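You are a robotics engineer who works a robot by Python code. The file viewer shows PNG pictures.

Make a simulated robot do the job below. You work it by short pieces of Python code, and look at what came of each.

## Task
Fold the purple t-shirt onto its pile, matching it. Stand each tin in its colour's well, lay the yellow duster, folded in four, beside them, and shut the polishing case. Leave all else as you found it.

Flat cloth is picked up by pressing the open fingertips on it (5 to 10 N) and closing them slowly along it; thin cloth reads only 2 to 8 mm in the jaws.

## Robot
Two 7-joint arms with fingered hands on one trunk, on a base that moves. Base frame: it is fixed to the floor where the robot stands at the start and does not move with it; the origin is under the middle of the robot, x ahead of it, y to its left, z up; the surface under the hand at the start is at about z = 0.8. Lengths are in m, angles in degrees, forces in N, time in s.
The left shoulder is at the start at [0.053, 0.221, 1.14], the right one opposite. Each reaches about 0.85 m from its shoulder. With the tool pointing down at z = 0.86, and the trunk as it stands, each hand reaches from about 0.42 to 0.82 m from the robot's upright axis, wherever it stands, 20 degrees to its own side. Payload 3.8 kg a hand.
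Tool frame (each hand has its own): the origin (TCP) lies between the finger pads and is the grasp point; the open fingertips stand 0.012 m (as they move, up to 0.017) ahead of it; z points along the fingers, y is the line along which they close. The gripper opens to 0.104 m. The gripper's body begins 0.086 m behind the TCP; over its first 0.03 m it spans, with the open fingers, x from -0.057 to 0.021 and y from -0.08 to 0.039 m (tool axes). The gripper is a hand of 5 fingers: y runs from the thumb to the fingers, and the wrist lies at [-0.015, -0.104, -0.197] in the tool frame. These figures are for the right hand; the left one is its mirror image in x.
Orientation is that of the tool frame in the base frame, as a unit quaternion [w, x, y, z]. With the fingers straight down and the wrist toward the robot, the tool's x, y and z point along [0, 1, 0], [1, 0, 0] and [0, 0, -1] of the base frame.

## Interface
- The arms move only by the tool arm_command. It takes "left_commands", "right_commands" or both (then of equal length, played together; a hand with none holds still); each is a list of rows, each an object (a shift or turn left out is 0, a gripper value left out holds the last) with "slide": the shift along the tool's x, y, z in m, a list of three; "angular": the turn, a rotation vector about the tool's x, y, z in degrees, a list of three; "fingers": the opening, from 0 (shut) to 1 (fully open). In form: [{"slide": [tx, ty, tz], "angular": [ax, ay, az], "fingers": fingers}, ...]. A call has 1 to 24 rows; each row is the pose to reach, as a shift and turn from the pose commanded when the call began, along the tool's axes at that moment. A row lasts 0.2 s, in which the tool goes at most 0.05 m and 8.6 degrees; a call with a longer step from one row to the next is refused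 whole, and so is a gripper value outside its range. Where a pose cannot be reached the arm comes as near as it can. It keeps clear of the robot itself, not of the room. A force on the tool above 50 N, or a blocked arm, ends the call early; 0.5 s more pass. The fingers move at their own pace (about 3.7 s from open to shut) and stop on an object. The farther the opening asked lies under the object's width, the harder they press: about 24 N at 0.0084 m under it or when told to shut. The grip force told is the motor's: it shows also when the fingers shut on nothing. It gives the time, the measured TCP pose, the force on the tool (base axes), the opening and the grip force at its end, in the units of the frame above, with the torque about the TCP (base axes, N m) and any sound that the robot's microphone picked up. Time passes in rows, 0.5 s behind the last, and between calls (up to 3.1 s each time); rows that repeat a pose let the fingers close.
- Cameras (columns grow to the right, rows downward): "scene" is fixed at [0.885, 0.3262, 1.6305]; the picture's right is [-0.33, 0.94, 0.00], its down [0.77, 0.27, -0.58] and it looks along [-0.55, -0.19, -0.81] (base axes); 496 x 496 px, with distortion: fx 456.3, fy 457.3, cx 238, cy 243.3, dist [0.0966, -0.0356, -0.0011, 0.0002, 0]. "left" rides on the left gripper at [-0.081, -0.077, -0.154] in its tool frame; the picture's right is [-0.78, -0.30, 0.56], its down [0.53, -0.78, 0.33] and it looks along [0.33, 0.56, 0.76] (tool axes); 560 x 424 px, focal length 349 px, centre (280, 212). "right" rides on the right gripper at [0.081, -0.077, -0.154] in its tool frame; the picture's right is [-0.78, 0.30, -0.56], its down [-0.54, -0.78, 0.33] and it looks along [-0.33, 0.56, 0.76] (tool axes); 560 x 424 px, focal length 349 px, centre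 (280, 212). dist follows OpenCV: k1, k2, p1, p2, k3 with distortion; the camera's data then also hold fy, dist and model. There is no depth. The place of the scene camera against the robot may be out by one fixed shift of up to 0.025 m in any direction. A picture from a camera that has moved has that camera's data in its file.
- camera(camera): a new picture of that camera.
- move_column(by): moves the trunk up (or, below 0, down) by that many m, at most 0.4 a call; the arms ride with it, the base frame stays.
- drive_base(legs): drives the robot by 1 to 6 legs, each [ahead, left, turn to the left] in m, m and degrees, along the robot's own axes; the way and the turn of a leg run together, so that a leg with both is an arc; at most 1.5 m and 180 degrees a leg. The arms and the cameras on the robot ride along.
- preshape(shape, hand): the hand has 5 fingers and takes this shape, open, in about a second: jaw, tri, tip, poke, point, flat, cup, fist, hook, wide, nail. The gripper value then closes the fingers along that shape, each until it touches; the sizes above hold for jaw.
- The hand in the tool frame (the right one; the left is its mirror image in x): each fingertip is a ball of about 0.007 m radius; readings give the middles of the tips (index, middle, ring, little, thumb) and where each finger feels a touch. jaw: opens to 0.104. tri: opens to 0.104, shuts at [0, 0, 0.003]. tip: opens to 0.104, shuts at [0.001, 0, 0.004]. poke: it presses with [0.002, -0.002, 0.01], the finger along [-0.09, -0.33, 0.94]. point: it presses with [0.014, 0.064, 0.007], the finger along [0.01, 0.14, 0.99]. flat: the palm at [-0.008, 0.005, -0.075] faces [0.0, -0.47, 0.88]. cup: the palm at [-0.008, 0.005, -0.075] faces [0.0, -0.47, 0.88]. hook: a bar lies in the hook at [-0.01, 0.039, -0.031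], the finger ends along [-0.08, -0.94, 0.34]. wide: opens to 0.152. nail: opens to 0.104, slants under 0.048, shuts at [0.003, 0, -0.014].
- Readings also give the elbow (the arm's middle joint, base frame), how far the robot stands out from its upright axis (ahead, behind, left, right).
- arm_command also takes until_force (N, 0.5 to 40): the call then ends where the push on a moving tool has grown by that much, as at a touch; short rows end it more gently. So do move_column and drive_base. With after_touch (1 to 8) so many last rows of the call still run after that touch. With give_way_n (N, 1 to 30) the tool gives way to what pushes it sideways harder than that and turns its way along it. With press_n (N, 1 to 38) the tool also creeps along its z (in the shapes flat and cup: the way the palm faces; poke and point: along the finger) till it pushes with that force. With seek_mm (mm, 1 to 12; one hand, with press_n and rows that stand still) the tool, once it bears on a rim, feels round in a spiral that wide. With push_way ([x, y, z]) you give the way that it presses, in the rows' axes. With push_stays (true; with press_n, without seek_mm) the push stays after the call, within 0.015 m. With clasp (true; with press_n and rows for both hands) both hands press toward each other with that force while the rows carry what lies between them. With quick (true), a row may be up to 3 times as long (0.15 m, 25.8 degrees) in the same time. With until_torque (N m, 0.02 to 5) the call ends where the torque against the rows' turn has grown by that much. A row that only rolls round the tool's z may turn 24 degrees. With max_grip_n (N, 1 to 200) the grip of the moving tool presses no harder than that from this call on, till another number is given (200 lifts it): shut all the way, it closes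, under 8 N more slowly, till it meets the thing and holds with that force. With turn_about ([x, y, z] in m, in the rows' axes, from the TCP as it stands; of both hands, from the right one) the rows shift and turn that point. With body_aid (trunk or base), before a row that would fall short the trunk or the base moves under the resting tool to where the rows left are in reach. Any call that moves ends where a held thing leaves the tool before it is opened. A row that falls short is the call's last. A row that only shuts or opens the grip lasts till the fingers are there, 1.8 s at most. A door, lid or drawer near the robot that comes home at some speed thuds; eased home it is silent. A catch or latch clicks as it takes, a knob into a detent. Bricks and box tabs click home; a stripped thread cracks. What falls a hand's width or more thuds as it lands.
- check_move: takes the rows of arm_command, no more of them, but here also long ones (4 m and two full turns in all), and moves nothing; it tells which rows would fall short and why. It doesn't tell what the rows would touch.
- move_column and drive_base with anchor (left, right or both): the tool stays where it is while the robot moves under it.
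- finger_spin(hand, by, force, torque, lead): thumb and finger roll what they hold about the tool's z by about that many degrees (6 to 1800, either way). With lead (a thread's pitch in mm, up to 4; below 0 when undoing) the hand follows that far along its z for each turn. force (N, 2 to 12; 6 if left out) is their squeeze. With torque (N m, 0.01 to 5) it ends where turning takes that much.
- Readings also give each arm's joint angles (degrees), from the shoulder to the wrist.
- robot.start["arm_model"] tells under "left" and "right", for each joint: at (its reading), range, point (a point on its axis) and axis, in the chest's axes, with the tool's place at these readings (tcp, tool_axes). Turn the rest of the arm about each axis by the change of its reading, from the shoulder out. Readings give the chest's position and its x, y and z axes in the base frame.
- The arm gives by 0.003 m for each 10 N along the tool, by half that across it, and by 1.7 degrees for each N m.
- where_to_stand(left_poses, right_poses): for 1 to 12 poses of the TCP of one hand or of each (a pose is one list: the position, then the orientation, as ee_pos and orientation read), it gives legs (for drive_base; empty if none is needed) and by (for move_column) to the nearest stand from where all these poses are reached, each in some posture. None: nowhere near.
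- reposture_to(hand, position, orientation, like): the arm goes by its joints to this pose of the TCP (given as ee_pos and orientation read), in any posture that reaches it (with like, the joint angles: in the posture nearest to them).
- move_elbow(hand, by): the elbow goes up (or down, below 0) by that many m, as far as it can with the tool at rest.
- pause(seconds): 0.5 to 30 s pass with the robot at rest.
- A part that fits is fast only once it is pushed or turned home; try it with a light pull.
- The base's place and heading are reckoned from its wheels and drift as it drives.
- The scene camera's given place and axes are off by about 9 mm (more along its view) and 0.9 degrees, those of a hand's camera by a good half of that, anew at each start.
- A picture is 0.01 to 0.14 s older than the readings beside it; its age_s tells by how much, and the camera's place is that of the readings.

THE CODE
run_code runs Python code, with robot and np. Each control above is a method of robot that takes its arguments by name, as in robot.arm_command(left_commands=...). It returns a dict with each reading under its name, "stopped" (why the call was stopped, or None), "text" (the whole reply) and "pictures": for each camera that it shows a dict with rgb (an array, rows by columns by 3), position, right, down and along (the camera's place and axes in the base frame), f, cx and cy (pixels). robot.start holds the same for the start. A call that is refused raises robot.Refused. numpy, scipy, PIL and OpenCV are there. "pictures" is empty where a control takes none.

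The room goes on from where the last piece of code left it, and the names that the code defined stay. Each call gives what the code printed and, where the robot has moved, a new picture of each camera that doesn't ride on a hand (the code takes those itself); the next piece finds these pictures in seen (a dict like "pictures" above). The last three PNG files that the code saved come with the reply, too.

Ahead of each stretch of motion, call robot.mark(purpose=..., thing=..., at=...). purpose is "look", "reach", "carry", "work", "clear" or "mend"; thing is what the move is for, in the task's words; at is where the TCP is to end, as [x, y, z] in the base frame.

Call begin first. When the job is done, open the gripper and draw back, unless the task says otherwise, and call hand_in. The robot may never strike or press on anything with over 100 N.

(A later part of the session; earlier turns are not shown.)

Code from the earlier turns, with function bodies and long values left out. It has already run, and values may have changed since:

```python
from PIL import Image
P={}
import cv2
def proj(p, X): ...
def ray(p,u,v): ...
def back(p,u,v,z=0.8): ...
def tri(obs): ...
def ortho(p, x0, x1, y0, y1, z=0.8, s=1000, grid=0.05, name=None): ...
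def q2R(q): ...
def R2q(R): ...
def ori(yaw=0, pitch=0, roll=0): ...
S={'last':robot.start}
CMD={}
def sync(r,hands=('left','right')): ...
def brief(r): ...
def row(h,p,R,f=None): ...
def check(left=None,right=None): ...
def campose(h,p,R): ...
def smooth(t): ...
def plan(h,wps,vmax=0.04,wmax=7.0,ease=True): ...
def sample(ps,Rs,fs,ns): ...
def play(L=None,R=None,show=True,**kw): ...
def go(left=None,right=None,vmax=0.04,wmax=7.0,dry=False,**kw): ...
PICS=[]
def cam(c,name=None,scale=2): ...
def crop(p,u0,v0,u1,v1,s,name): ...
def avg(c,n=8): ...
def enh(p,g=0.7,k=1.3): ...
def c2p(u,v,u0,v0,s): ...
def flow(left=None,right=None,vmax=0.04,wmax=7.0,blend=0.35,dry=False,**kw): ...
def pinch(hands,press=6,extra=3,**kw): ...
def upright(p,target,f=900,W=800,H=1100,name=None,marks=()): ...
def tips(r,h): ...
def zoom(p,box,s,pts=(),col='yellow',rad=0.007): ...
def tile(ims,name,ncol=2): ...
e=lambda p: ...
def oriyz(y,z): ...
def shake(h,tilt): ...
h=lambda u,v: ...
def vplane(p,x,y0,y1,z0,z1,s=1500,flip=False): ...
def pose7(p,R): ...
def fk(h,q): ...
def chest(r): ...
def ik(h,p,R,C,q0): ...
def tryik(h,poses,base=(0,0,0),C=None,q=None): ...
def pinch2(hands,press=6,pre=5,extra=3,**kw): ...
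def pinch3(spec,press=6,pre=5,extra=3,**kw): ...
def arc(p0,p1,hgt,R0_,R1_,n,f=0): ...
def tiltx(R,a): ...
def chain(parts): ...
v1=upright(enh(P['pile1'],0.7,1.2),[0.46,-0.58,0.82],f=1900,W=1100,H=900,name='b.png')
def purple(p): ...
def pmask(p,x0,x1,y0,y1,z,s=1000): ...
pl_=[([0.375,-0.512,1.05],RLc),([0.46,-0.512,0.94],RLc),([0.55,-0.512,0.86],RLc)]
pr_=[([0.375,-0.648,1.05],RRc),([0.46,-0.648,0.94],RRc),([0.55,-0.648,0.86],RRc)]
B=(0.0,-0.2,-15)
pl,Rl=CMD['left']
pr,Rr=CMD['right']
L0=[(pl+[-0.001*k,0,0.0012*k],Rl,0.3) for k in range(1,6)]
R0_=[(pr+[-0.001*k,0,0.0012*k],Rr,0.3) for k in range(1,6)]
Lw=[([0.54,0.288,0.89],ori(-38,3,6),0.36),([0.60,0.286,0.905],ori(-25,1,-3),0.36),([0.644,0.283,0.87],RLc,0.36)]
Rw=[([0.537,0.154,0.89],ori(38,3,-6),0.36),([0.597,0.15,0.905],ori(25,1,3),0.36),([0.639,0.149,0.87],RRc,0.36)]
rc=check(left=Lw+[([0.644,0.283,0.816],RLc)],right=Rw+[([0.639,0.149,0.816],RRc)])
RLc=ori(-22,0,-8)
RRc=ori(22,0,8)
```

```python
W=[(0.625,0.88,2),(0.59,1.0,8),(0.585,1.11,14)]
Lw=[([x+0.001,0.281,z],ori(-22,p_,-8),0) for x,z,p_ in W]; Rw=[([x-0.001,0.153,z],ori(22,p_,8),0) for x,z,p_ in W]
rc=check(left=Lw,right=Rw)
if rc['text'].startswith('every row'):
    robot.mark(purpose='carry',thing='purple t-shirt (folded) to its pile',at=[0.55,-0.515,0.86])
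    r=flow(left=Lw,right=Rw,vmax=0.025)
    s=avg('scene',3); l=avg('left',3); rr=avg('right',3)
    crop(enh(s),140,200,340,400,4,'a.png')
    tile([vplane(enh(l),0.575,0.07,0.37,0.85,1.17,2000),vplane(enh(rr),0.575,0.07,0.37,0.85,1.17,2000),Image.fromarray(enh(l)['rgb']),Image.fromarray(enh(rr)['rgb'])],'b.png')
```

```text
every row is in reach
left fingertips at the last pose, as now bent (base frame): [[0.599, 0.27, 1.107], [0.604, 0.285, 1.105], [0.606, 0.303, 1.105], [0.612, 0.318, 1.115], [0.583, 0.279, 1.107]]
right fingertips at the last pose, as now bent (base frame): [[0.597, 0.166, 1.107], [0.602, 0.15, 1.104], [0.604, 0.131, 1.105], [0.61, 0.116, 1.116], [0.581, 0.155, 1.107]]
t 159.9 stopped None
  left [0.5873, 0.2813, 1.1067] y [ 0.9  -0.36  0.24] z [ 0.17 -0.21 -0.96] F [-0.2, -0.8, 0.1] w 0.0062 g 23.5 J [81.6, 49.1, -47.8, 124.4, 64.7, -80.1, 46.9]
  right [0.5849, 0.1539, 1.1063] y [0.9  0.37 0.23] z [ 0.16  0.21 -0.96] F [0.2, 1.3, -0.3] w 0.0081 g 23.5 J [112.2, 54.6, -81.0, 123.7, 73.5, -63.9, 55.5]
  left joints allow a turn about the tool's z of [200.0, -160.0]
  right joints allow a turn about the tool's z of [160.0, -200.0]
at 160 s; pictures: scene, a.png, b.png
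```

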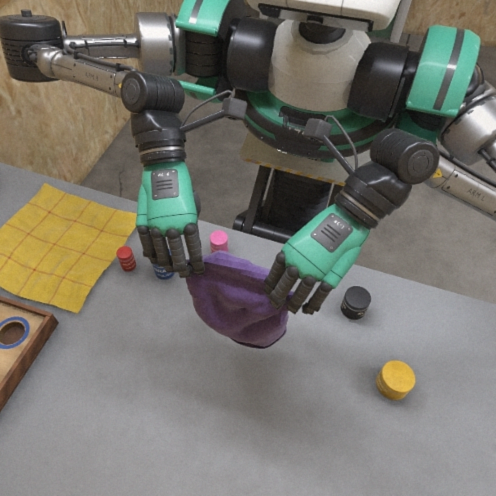

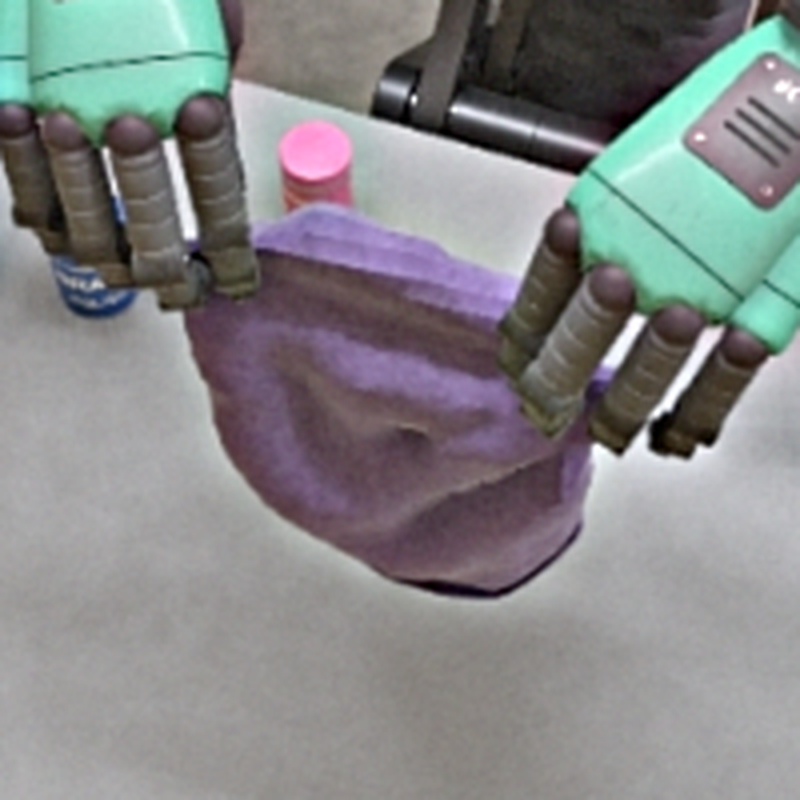

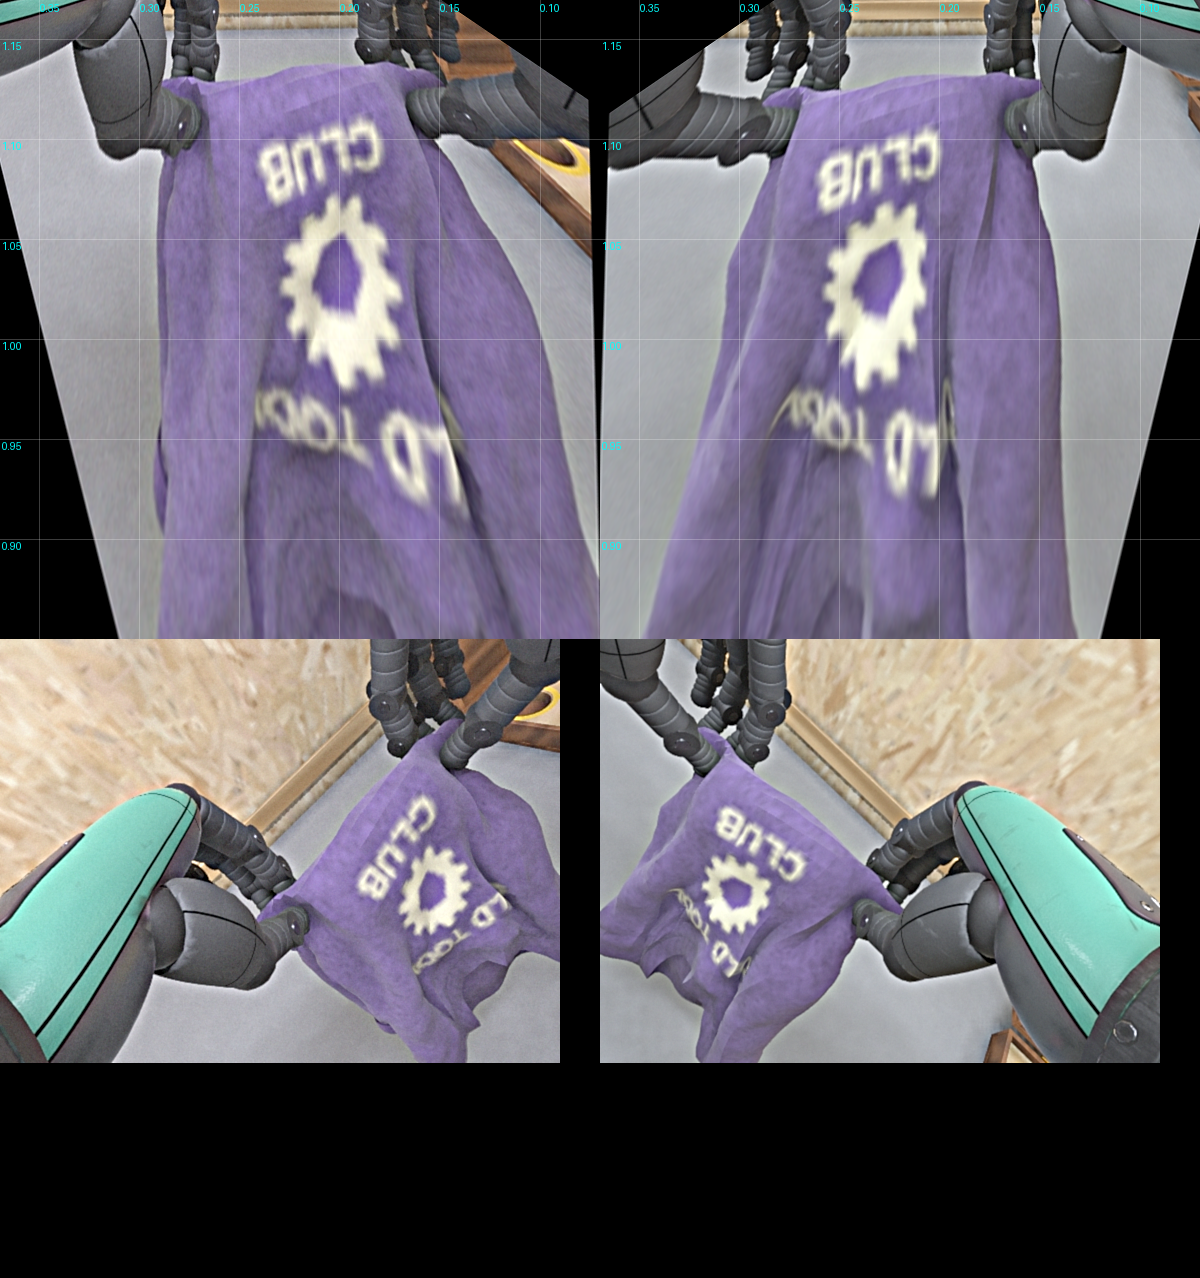

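```python
r=robot.drive_base(legs=[[-0.045,-0.416,-14.5]]); sync(r); brief(r)
print(r['robot x, y, heading'],r['chest position'],r['left_elbow'],r['right_elbow'],r['stands out'])
s=avg('scene',3); l=avg('left',3); rr=avg('right',4); P['d1']=(s,l,rr)
tile([Image.fromarray(enh(l)['rgb']),Image.fromarray(enh(rr)['rgb'])],'a.png')
ortho(enh(rr),0.28,0.75,-0.8,-0.3,z=0.834,s=1800,grid=0.02,name='b.png')
```

```text
t 166.6 stopped None
  left [0.4925, -0.249, 1.1062] y [ 0.78 -0.58  0.23] z [ 0.1  -0.25 -0.96] F [-0.2, -1.2, 0.3] w 0.0056 g 24.4 J [81.5, 49.1, -47.8, 124.4, 64.7, -80.1, 47.0]
  right [0.4578, -0.3711, 1.106] y [0.96 0.13 0.23] z [ 0.21  0.16 -0.96] F [0.1, 0.8, 0.0] w 0.0081 g 24.4 J [112.2, 54.6, -81.1, 123.7, 73.5, -63.9, 55.5]
[0.0022, -0.1947, -15.1] [0.0157, -0.1966, 1.1479] [0.3622, 0.154, 1.101] [0.119, -0.6812, 1.1933] [0.54, 0.37, 0.5, 0.51]
at 167 s; pictures: scene, a.png, b.png
```

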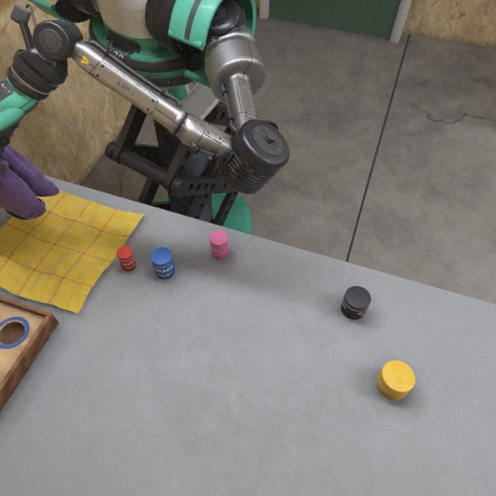

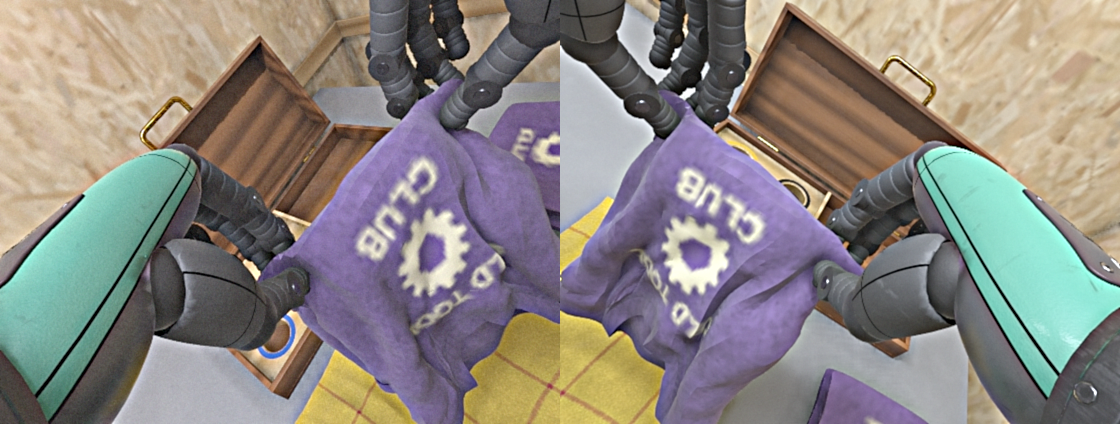

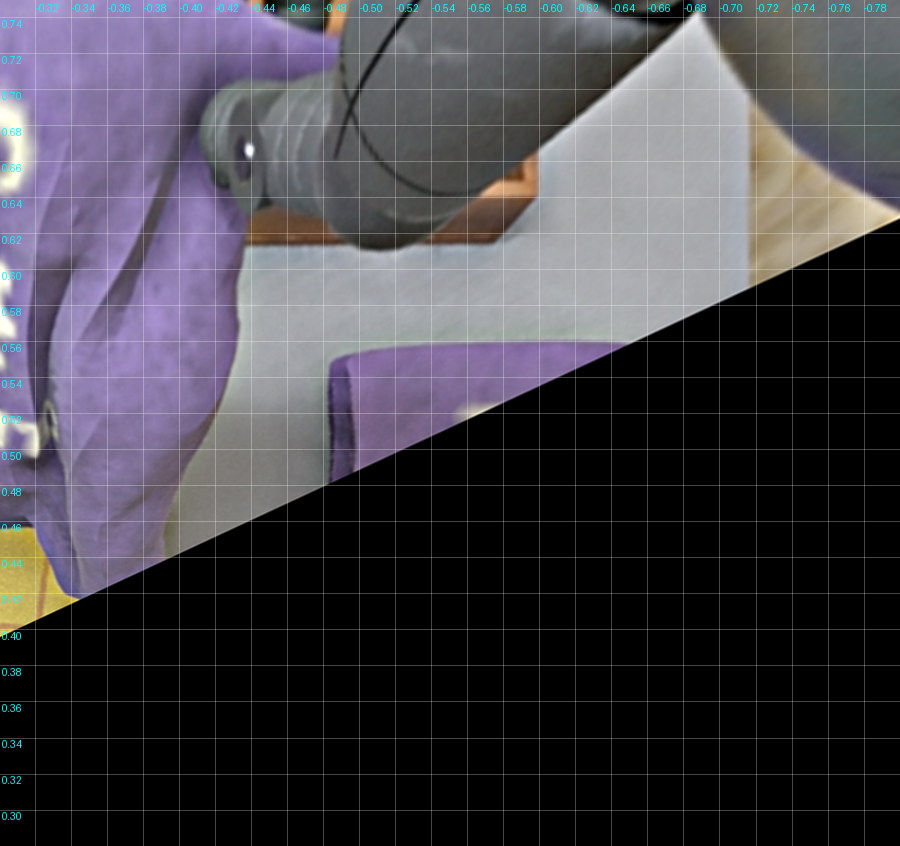

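```python
sh=[p for c,t,p in PICS if c=='scene' and 159<t<161][-1]
for uv in [(262,348),(238,343),(283,333),(205,325)]: print(uv,[back(sh,*uv,z).round(3).tolist() for z in (0.96,0.93)])
s,l,rr=P['d1']
print('neck mid',tri([(l,500,345),(rr,630-560,335)]))
print('print ctr',tri([(l,432,250),(rr,697-560,255)]))
ortho(enh(l),0.35,0.7,-0.8,-0.4,z=0.836,s=2000,grid=0.02,name='a.png')
yc=-0.583; hw=0.064
W=[(0.42,1.09,12,0.035),(0.38,1.05,10,0),(0.385,1.0,8,0),(0.44,0.945,4,0),(0.51,0.89,0,0),(0.54,0.868,-4,0)]
Lw=[([x,yc+hw+dy,z],ori(-22,p_,-8),0) for x,z,p_,dy in W]; Rw=[([x,yc-hw+dy,z],ori(22,p_,8),0) for x,z,p_,dy in W]
rc=check(left=Lw,right=Rw)
Bn=S['last']['robot x, y, heading']; tryik('left',[w[:2] for w in Lw],Bn); tryik('right',[w[:2] for w in Rw],Bn)
```

```text
(262, 348) [[0.61, 0.268, 0.96], [0.598, 0.265, 0.93]]
(238, 343) [[0.615, 0.23, 0.96], [0.603, 0.226, 0.93]]
(283, 333) [[0.575, 0.292, 0.96], [0.561, 0.29, 0.93]]
(205, 325) [[0.604, 0.171, 0.96], [0.591, 0.164, 0.93]]
neck mid (array([ 0.41259034, -0.29258608,  1.00445656]), [array([-3.3, -2.9]), array([-3.5,  2.6])])
print ctr (array([ 0.43957105, -0.30252096,  1.07880527]), [array([0.9, 0.9]), array([ 1. , -0.8])])
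every row is in reach
left fingertips at the last pose, as now bent (base frame): [[0.552, -0.528, 0.863], [0.555, -0.515, 0.861], [0.555, -0.496, 0.864], [0.563, -0.48, 0.874], [0.536, -0.52, 0.869]]
right fingertips at the last pose, as now bent (base frame): [[0.552, -0.634, 0.863], [0.555, -0.651, 0.861], [0.555, -0.67, 0.864], [0.565, -0.683, 0.875], [0.537, -0.644, 0.869]]
left [ 0.42  -0.484  1.09 ] err mm 0 deg 0 [ 96.   0. -69.  97.  40. -97.  78.] elbow [ 0.39 -0.1   1.14] wrist [ 0.3  -0.39  1.26]
left [ 0.38  -0.519  1.05 ] err mm 0 deg 0 [ 93.  -7. -73.  93.  38. -97.  83.] elbow [ 0.37 -0.13  1.13] wrist [ 0.27 -0.43  1.22]
left [ 0.385 -0.519  1.   ] err mm 0 deg 0 [ 89.  -6. -77.  93.  36. -93.  85.] elbow [ 0.37 -0.12  1.1 ] wrist [ 0.28 -0.43  1.18]
left [ 0.44  -0.519  0.945] err mm 0 deg 0 [ 85.  -3. -79.  84.  37. -83.  79.] elbow [ 0.37 -0.11  1.08] wrist [ 0.35 -0.44  1.13]
left [ 0.51  -0.519  0.89 ] err mm 0 deg 0 [ 82.  -5. -79.  66.  40. -71.  68.] elbow [ 0.37 -0.12  1.07] wrist [ 0.43 -0.44  1.08]
left [ 0.54  -0.519  0.868] err mm 0 deg 0 [ 82.  -9. -77.  52.  44. -67.  60.] elbow [ 0.36 -0.14  1.07] wrist [ 0.47 -0.45  1.07]
right [ 0.42  -0.612  1.09 ] err mm 0 deg 0 [104.  81. -77. 103. 115. -62. -15.] elbow [-0.01 -0.71  1.16] wrist [ 0.3  -0.7   1.26]
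right [ 0.38  -0.647  1.05 ] err mm 0 deg 0 [101.  90. -80. 105. 118. -62. -23.] elbow [-0.05 -0.71  1.15] wrist [ 0.27 -0.74  1.22]
right [ 0.385 -0.647  1.   ] err mm 0 deg 0 [ 98.  89. -84. 105. 117. -57. -25.] elbow [-0.05 -0.71  1.14] wrist [ 0.28 -0.74  1.18]
right [ 0.44  -0.647  0.945] err mm 0 deg 0 [ 94.  76. -87.  94. 113. -54. -26.] elbow [ 0.02 -0.71  1.14] wrist [ 0.35 -0.73  1.13]
right [ 0.51  -0.647  0.89 ] err mm 0 deg 0 [ 91.  59. -89.  73. 112. -53. -29.] elbow [ 0.1  -0.69  1.12] wrist [ 0.43 -0.73  1.08]
right [ 0.54  -0.647  0.868] err mm 0 deg 0 [ 91.  49. -90.  60. 112. -57. -32.] elbow [ 0.15 -0.67  1.11] wrist [ 0.47 -0.72  1.07]
at 170 s; pictures: scene, a.png
```

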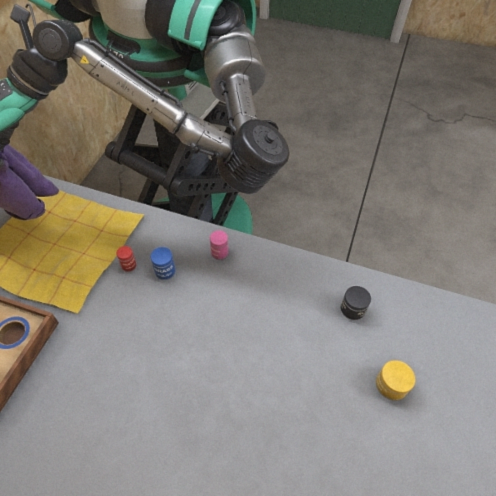

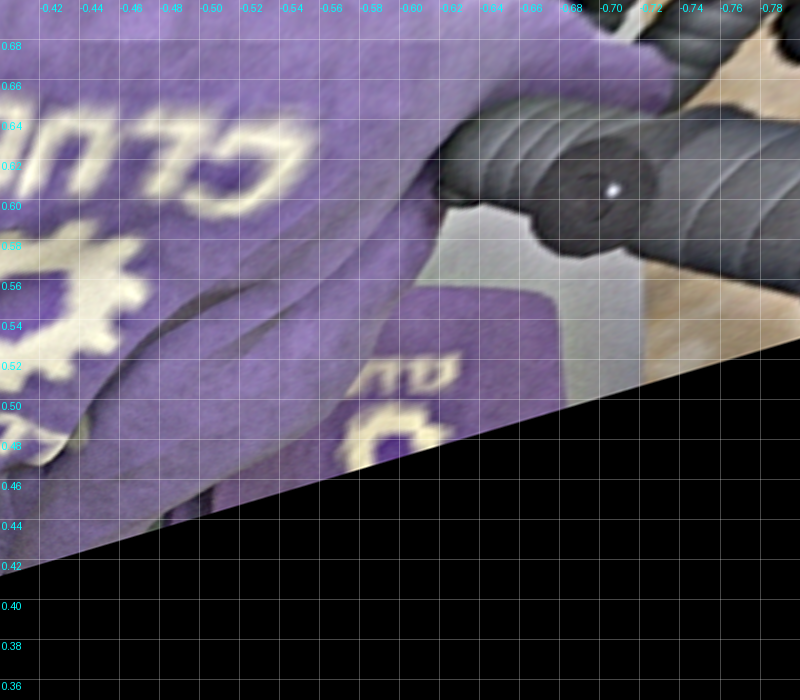

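```python
yc=-0.586
W=[(0.415,1.10,12,0.04),(0.372,1.055,10,0),(0.376,1.003,8,0),(0.435,0.947,4,0),(0.505,0.893,0,0),(0.536,0.87,-4,0)]
Lw=[([x,yc+hw+dy,z],ori(-22,p_,-8),0) for x,z,p_,dy in W]; Rw=[([x,yc-hw+dy,z],ori(22,p_,8),0) for x,z,p_,dy in W]
L,R=chain([(flow,Lw[:2],Rw[:2],dict(vmax=0.026)),(flow,Lw[2:],Rw[2:],dict(vmax=0.018))])
rc=check(left=Lw,right=Rw)
if rc['text'].startswith('every row'):
    r=play(L,R)
    l=avg('left',3); rr=avg('right',3)
    tile([ortho(enh(l),0.3,0.62,-0.74,-0.44,z=0.85,s=1900,grid=0.02),ortho(enh(rr),0.3,0.62,-0.74,-0.44,z=0.85,s=1900,grid=0.02),Image.fromarray(enh(l)['rgb']),Image.fromarray(enh(rr)['rgb'])],'b.png')
    print(r['right_elbow'])
```

```text
every row is in reach
left fingertips at the last pose, as now bent (base frame): [[0.548, -0.531, 0.865], [0.551, -0.518, 0.863], [0.551, -0.499, 0.866], [0.559, -0.483, 0.876], [0.532, -0.523, 0.871]]
right fingertips at the last pose, as now bent (base frame): [[0.548, -0.637, 0.865], [0.551, -0.654, 0.863], [0.551, -0.673, 0.866], [0.561, -0.686, 0.877], [0.533, -0.647, 0.871]]
t 180.6 stopped None
  left [0.5357, -0.522, 0.8707] y [ 0.92 -0.38 -0.07] z [-0.12 -0.1  -0.99] F [-0.3, -1.6, 0.3] w 0.0054 g 23.9 J [89.6, -9.0, -89.9, 52.1, 56.8, -62.1, 64.5]
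  right [0.5359, -0.6486, 0.8703] y [ 0.92  0.37 -0.07] z [-0.11  0.1  -0.99] F [0.0, 1.9, -0.3] w 0.0057 g 24.2 J [90.4, 50.1, -89.5, 61.4, 111.9, -56.6, -31.4]
  left joints allow a turn about the tool's z of [60.0, -20.0]
  right joints allow a turn about the tool's z of [140.0, -30.0]
[0.144, -0.6721, 1.114]
at 181 s; pictures: scene, b.png
```

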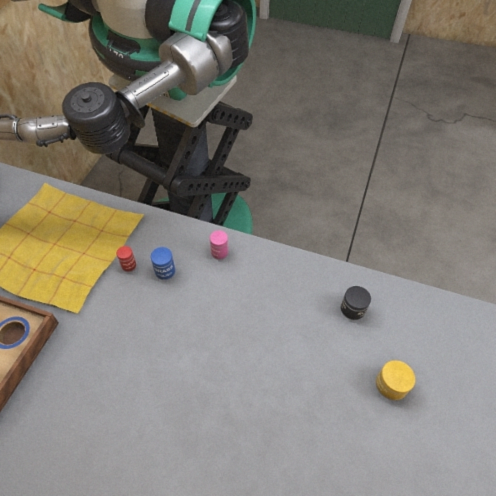

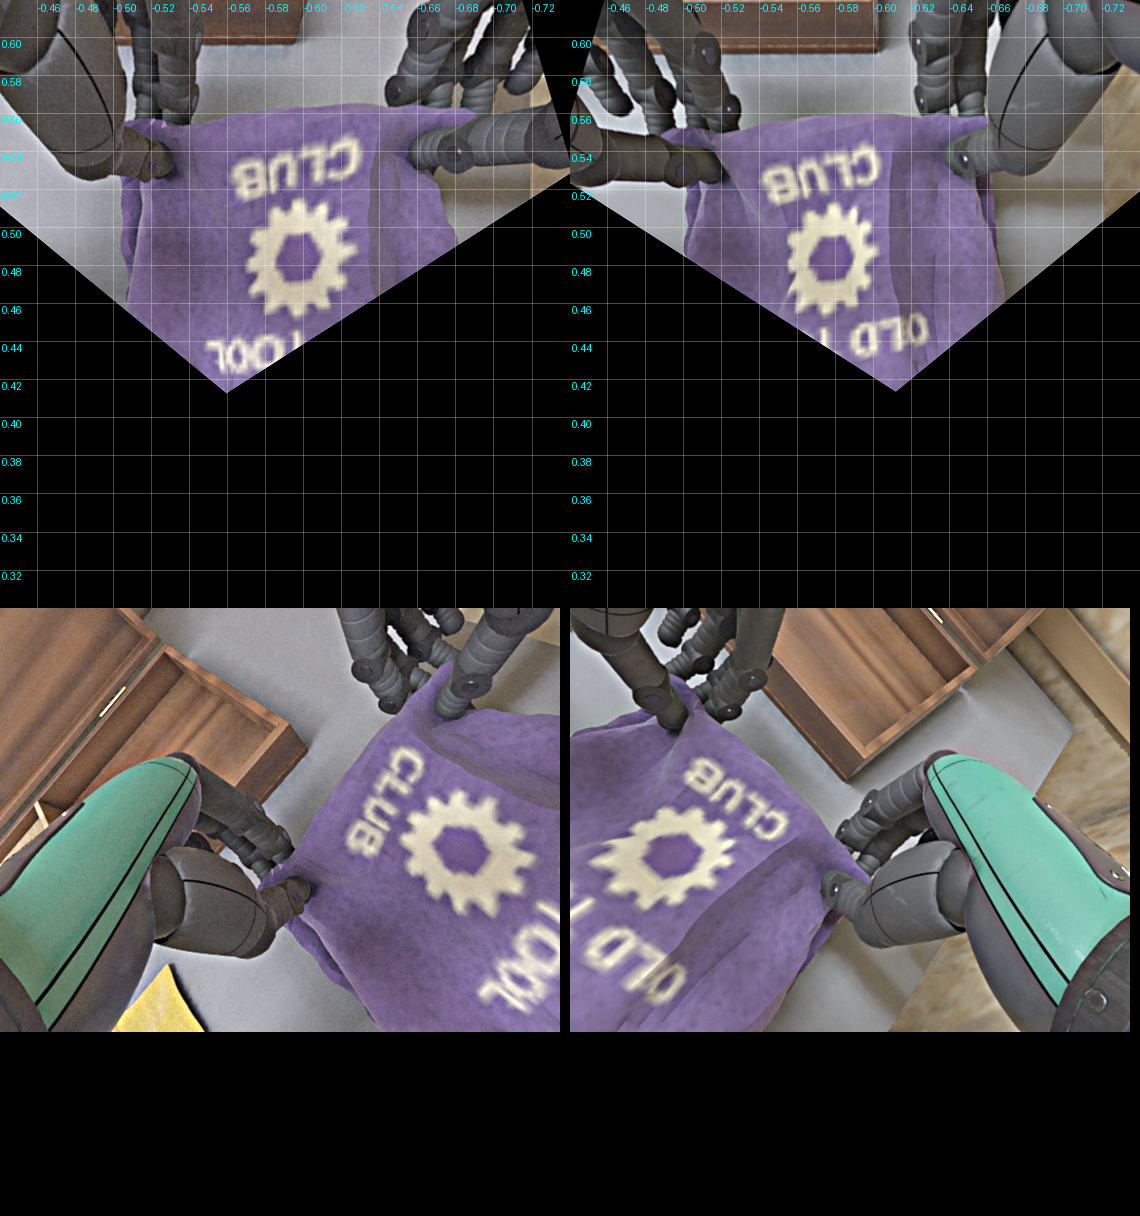

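```python
pl,Rl=CMD['left']; pr,Rr=CMD['right']
L1=[(pl+[0.012,0.001,0.002],Rl,0.32),(pl+[0.032,0.003,0.010],Rl,0.32)]
R1=[(pr+[0.012,-0.001,0.002],Rr,0.32),(pr+[0.032,-0.003,0.010],Rr,0.32)]
L2=[(pl+[0.03,0.008,0.06],ori(-26,0,-6),0.5),([0.50,-0.45,1.01],ori(-45,0,-3),0.7),([0.44,-0.39,1.06],ori(-60,0,0),0.8)]
R2=[(pr+[0.03,-0.005,0.06],ori(20,0,6),0.5),([0.52,-0.66,1.0],ori(10,3,3),0.7),([0.47,-0.67,1.05],ori(0,6,0),0.7)]
rc=check(left=L1+L2,right=R1+R2)
if rc['text'].startswith('every row'):
    L,R=chain([(go,L1,R1,dict(vmax=0.0045)),(flow,L2,R2,dict(vmax=0.032))])
    robot.mark(purpose='clear',thing='purple t-shirt (on its pile)',at=[0.44,-0.39,1.06])
    r=play(L,R)
    l=avg('left',6); rr=avg('right',6); P['pl_l'],P['pl_r']=l,rr
    Image.fromarray(enh(l)['rgb']).resize((1120,848),Image.LANCZOS).save('a.png')
    tile([ortho(enh(l),0.28,0.62,-0.74,-0.44,z=0.853,s=2000,grid=0.02),ortho(enh(rr),0.28,0.62,-0.74,-0.44,z=0.853,s=2000,grid=0.02)],'b.png')
    print(r['right_elbow'])
```

```text
every row is in reach
left fingertips at the last pose, as now bent (base frame): [[0.443, -0.403, 1.056], [0.455, -0.395, 1.056], [0.466, -0.381, 1.06], [0.481, -0.374, 1.073], [0.436, -0.388, 1.06]]
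right fingertips at the last pose, as now bent (base frame): [[0.485, -0.663, 1.047], [0.482, -0.681, 1.048], [0.475, -0.697, 1.051], [0.476, -0.711, 1.064], [0.467, -0.666, 1.049]]
t 185.6 stopped None
  left [0.4402, -0.389, 1.0609] y [ 0.5  -0.87 -0.  ] z [-0.  0. -1.] F [0.0, 0.2, 0.1] w 0.0844 g 0.1 J [103.7, 24.4, -76.3, 103.3, 77.2, -73.9, 35.8]
  right [0.4703, -0.6694, 1.05] y [ 0.99 -0.    0.1 ] z [ 0.1   0.   -0.99] F [0.4, 0.2, 0.1] w 0.0709 g 0.1 J [110.3, 74.7, -88.6, 99.1, 87.5, -59.8, 11.4]
  left joints allow a turn about the tool's z of [120.0, -140.0]
  right joints allow a turn about the tool's z of [170.0, -100.0]
[0.0253, -0.711, 1.1641]
at 186 s; pictures: scene, a.png, b.png
```

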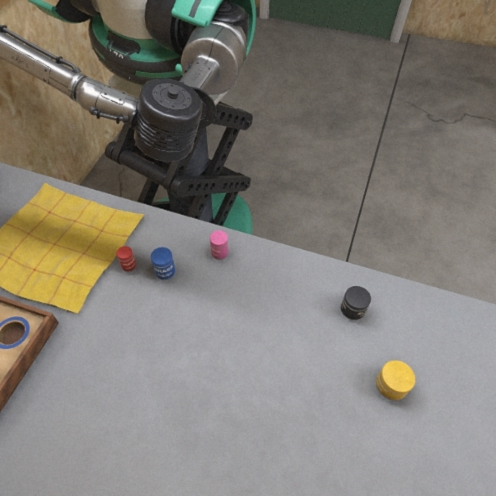

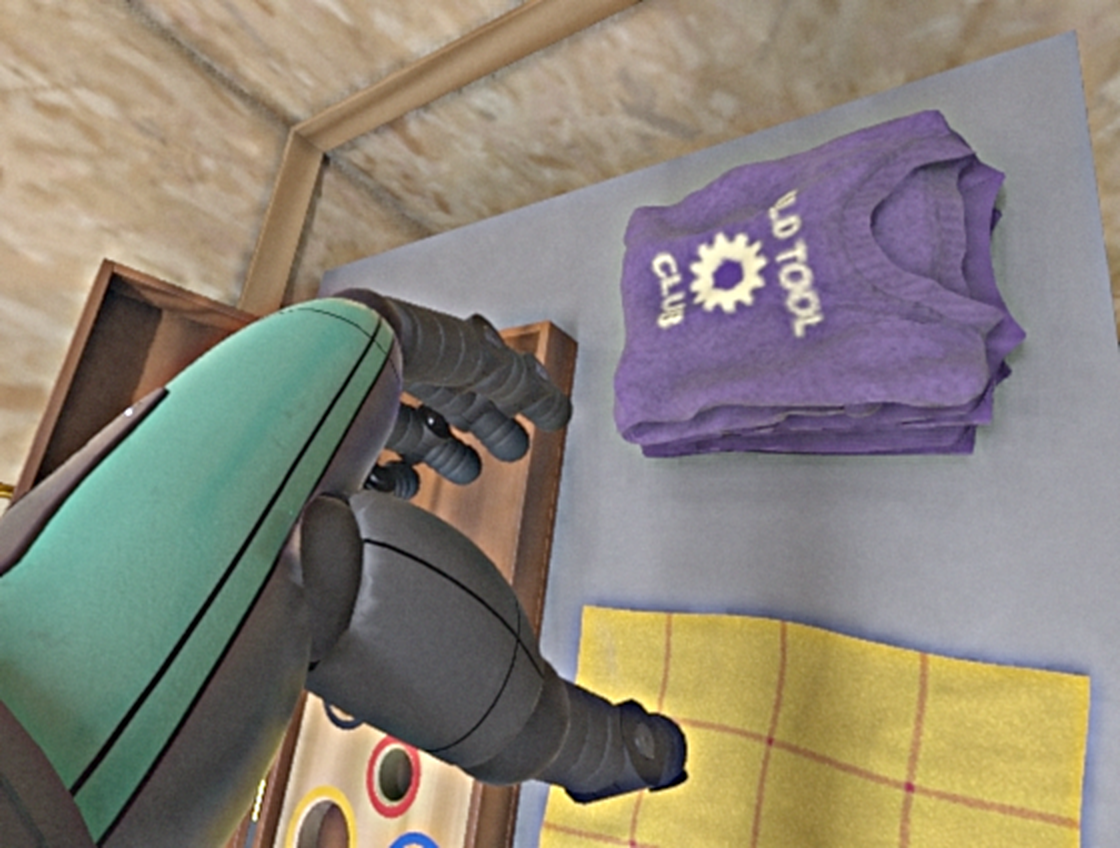

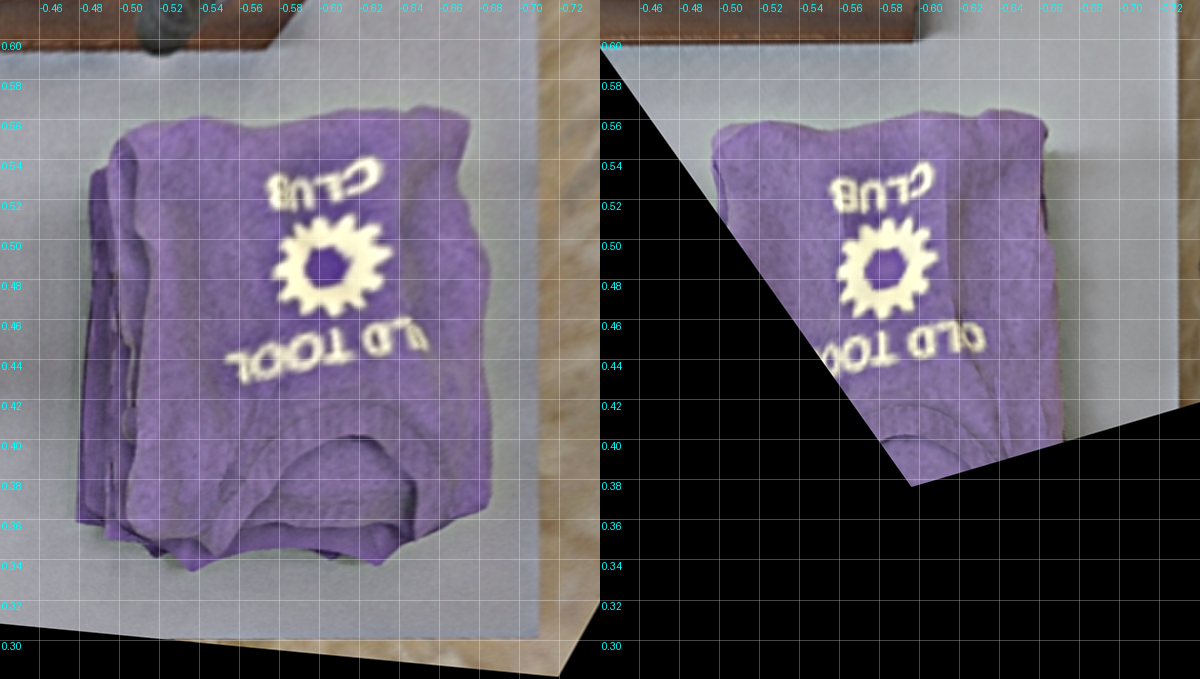

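```python
l,rr=P['pl_l'],P['pl_r']
def o2uv(p,px,py,x1,y1,s,z): return tuple(proj(p,[x1-py/s,y1-px/s,z]))
for nm,a,b in [('gear',(326,267),(885-600,268)),('neck front',(355,436),(908-600,436)),('B',(278,192),(840-600,194)),('C',(372,170),(925-600,175)),('T',(332,352),(885-600,346)),('far-right corner',(468,120),(1045-600,122))]:
    X,e_=tri([(l,*o2uv(l,*a,0.62,-0.44,2000,0.853)),(rr,*o2uv(rr,*b,0.62,-0.44,2000,0.853))]); print(nm,X.round(3),e_)
# pile's own print before the shirt went on
d1l=P['d1'][1]
print('pile gear',tri([(v1,458,413),(d1l,*o2uv(d1l,395,452,0.7,-0.4,2000,0.836))]))
upright(enh(l,0.7,1.3),[0.46,-0.56,0.84],f=1700,W=1100,H=900,name='a.png')
Image.fromarray(enh(rr)['rgb']).resize((1120,848),Image.LANCZOS).save('b.png')
```

```text
gear [ 0.475 -0.583  0.883] [array([-1.2,  0.2]), array([-0.8,  1.7])]
neck front [ 0.398 -0.594  0.886] [array([-2.2,  0.7]), array([-1.7,  3.5])]
B [ 0.51  -0.563  0.881] [array([-0.8,  0.1]), array([-0.5,  1. ])]
C [ 0.516 -0.601  0.887] [array([-0.5,  0. ]), array([-0.3,  0.6])]
T [ 0.437 -0.584  0.886] [array([-3.1,  0.7]), array([-2.3,  4.6])]
far-right corner [ 0.549 -0.659  0.871] [array([-0.3,  0. ]), array([-0.2,  0.3])]
pile gear (array([ 0.48296781, -0.60378015,  0.81749098]), [array([ 18.7, -25.1]), array([-6.7,  5.5])])
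at 186 s; pictures: a.png, b.png
```

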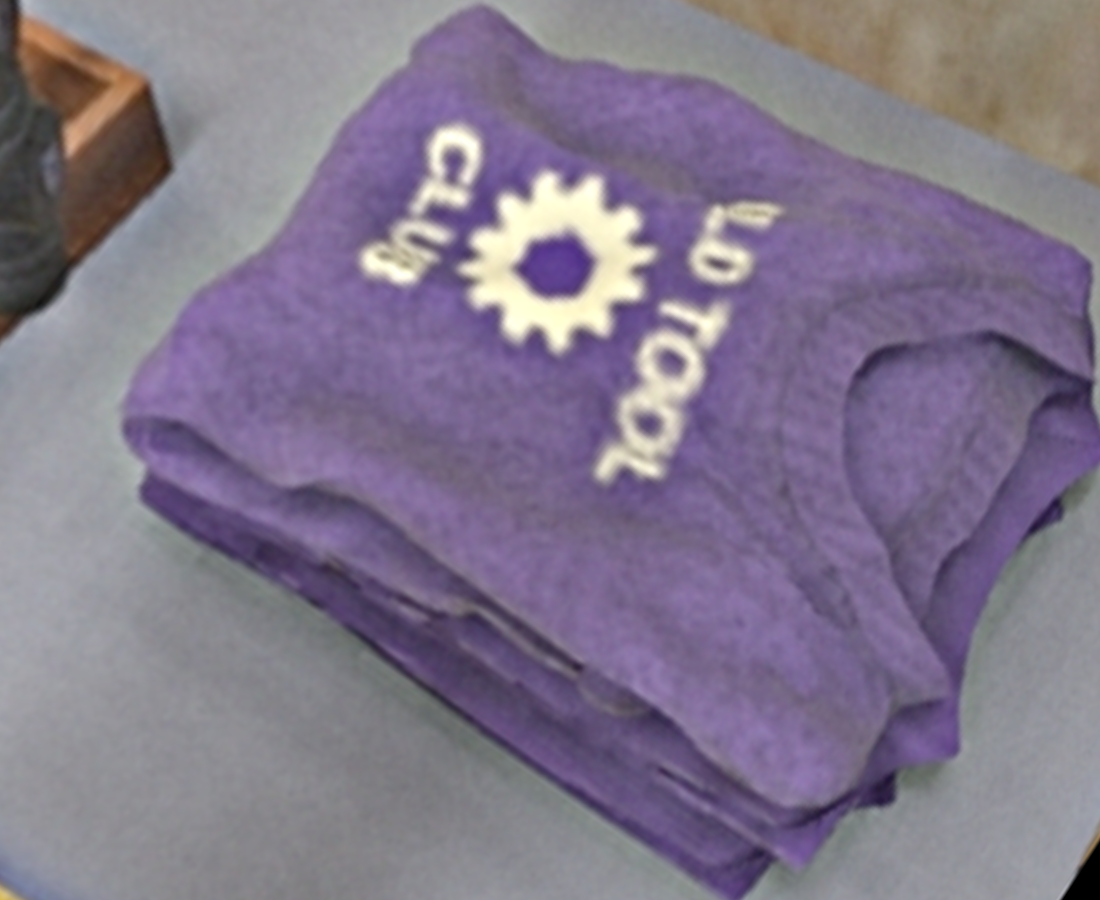

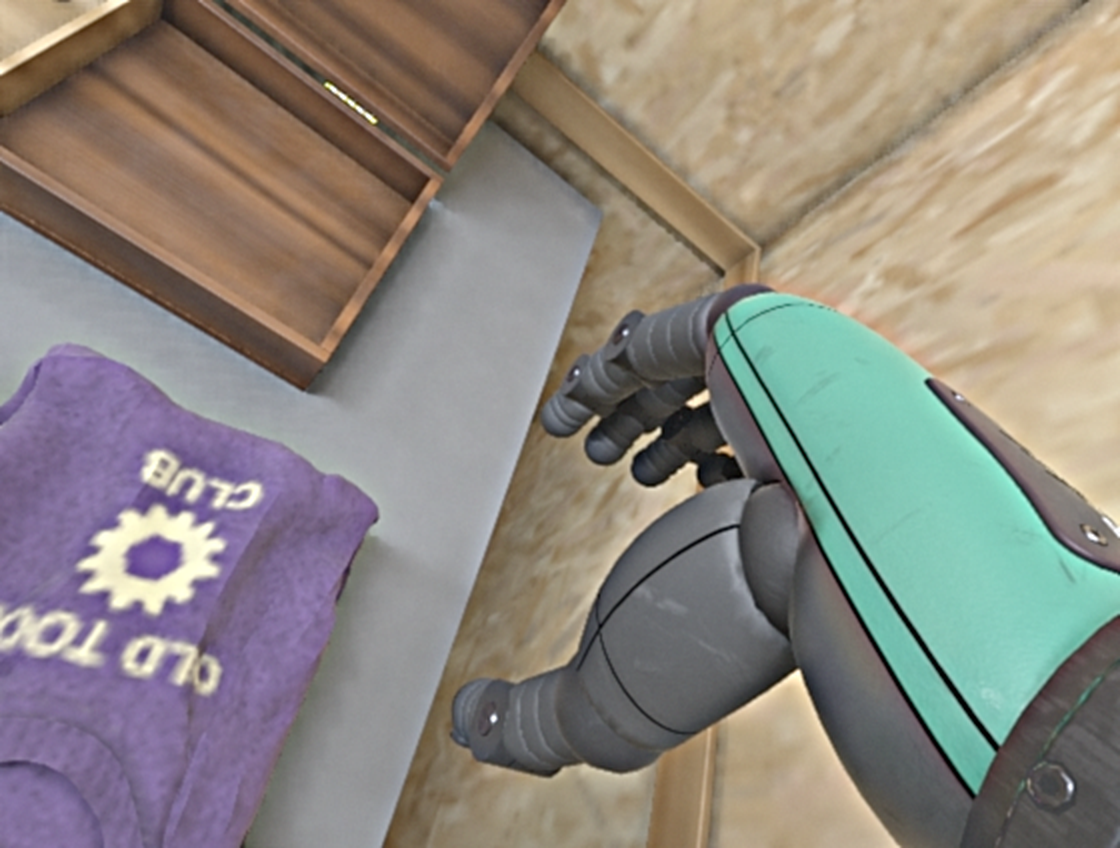

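```python
hf=lambda u,v:(u/2-.25,v/2-.25)
for nm,a,b in [('case bottom corner',(578,341),(306,391)),('case top corner',(550,320),(323,362)),('table far corner',(325,271),(603,207))]:
    X,e_=tri([(l,*hf(*a)),(rr,*hf(*b))]); print(nm,X.round(3),e_,back(l,*hf(*a),0.8).round(3),back(rr,*hf(*b),0.8).round(3))
print('pile1 case bottom',back(P['pile1'],*hf(368,224),0.8).round(3),'table near corner',back(P['pile1'],*hf(686,473),0.8).round(3),back(l,*hf(1074,31),0.8).round(3))
tile([zoom(enh(P['pile1']),(100,50,220,170),5),zoom(enh(l),(230,120,350,240),5),zoom(enh(rr),(100,130,220,250),5),zoom(enh(rr),(170,30,330,150),4)],'a.png')
```

```text
case bottom corner [ 0.626 -0.599  0.811] [array([-0.4, -0. ]), array([-0.3,  0.5])] [ 0.633 -0.605  0.8  ] [ 0.634 -0.599  0.8  ]
case top corner [ 0.624 -0.597  0.851] [array([ 0.2, -0. ]), array([ 0.1, -0.2])] [ 0.665 -0.63   0.8  ] [ 0.66  -0.598  0.8  ]
table far corner [ 0.979 -0.736  0.824] [array([-0.7, -0.2]), array([-0.5,  0.6])] [ 1.015 -0.758  0.8  ] [ 1.021 -0.746  0.8  ]
pile1 case bottom [ 0.646 -0.591  0.8  ] table near corner [ 0.317 -0.746  0.8  ] [ 0.297 -0.759  0.8  ]
at 186 s; pictures: a.png
```

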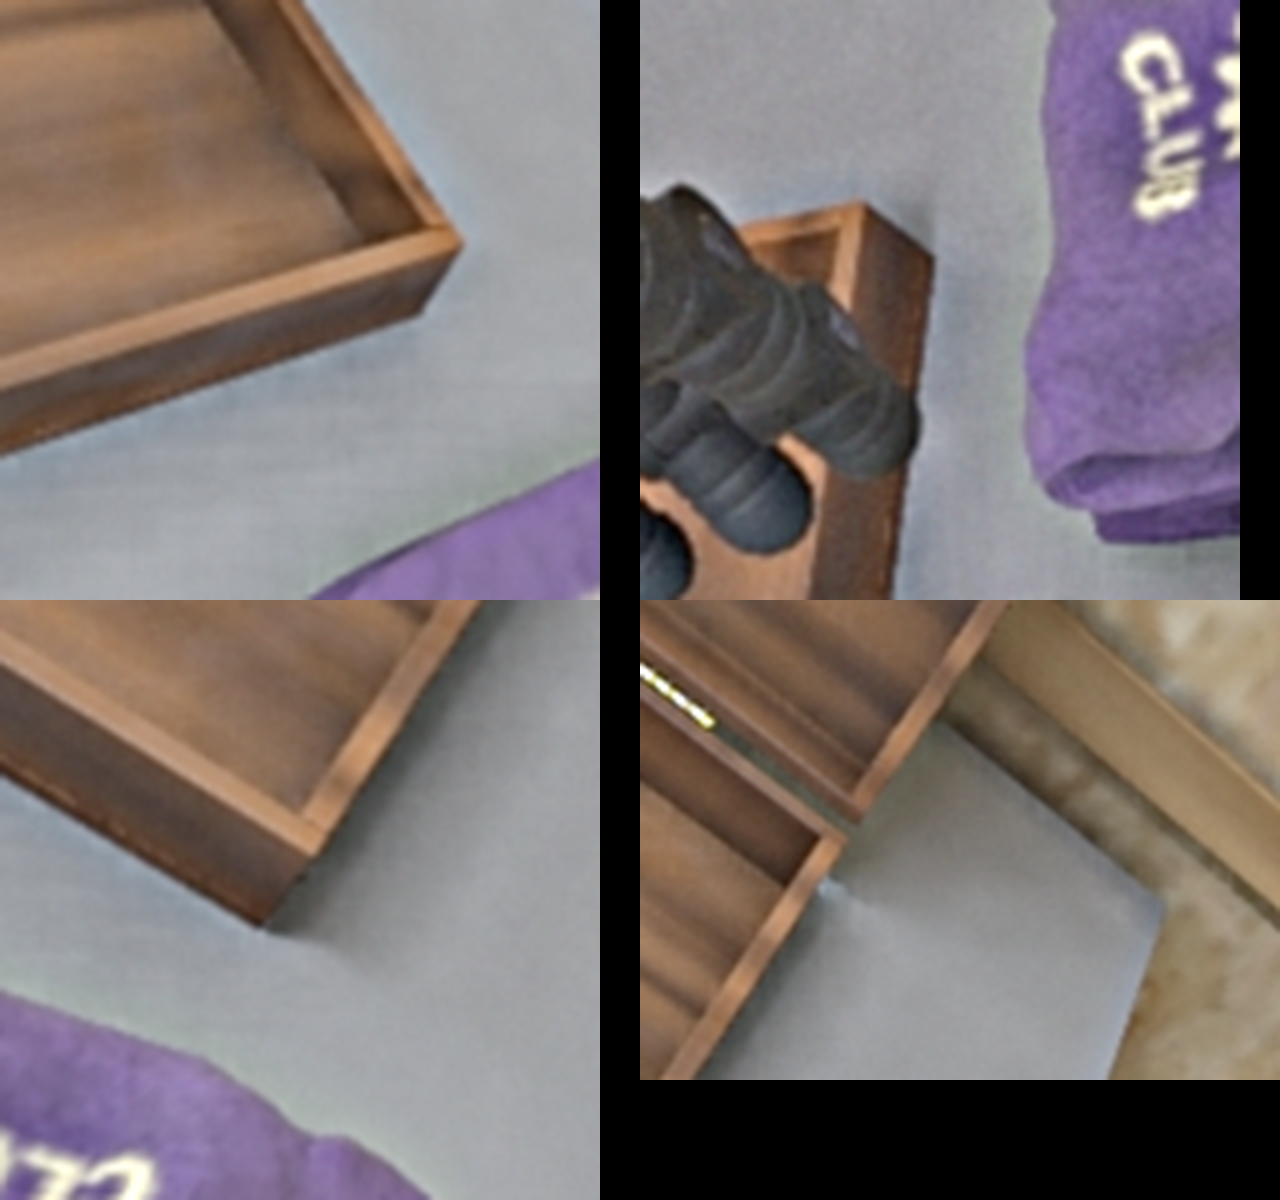

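```python
sc=P['s1']
for z in (0.6,0.65,0.7,0.75):
    A=back(sc,181,178,z);B_=back(sc,240,222,z); print(z,A.round(3),(B_-A).round(3))
# wells: fit ellipses to the coloured rings
def hsvmask(p,col):
    hsv=cv2.cvtColor(cv2.GaussianBlur(p['rgb'],(0,0),0.7),cv2.COLOR_RGB2HSV).astype(int); H,Sx,V=hsv[...,0],hsv[...,1],hsv[...,2]
    return {'blue':(H>100)&(H<118)&(Sx>110),'red':((H<4)|(H>174))&(Sx>110)&(V>120),'pink':(H>150)&(H<172)&(Sx>70)&(V>150),'yellow':(H>20)&(H<30)&(Sx>140)&(V>150)}[col]
tile([ortho(enh(P['right']),0.6,0.9,-0.42,-0.12,z=0.83,s=2000,grid=0.02),ortho(enh(P['pl_l']),0.6,0.9,-0.42,-0.12,z=0.83,s=2000,grid=0.02),
      ortho(enh(P['f3'][1]),0.6,0.9,-0.42,-0.12,z=0.83,s=2000,grid=0.02),ortho(enh(P['s1']),0.6,0.9,-0.42,-0.12,z=0.83,s=2000,grid=0.02)],'a.png')
tile([ortho(enh(P['h_l']),0.6,0.9,-0.42,-0.12,z=0.83,s=2000,grid=0.02),ortho(enh([p for c,t,p in PICS if c=='right' and 54<t<57][-1]),0.6,0.9,-0.42,-0.12,z=0.83,s=2000,grid=0.02)],'b.png')
```

```text
0.6 [ 0.021 -0.166  0.6  ] [0.101 0.228 0.   ]
0.65 [ 0.063 -0.142  0.65 ] [0.096 0.216 0.   ]
0.7 [ 0.105 -0.118  0.7  ] [0.091 0.205 0.   ]
0.75 [ 0.147 -0.094  0.75 ] [0.086 0.194 0.   ]
at 186 s; pictures: a.png, b.png
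```

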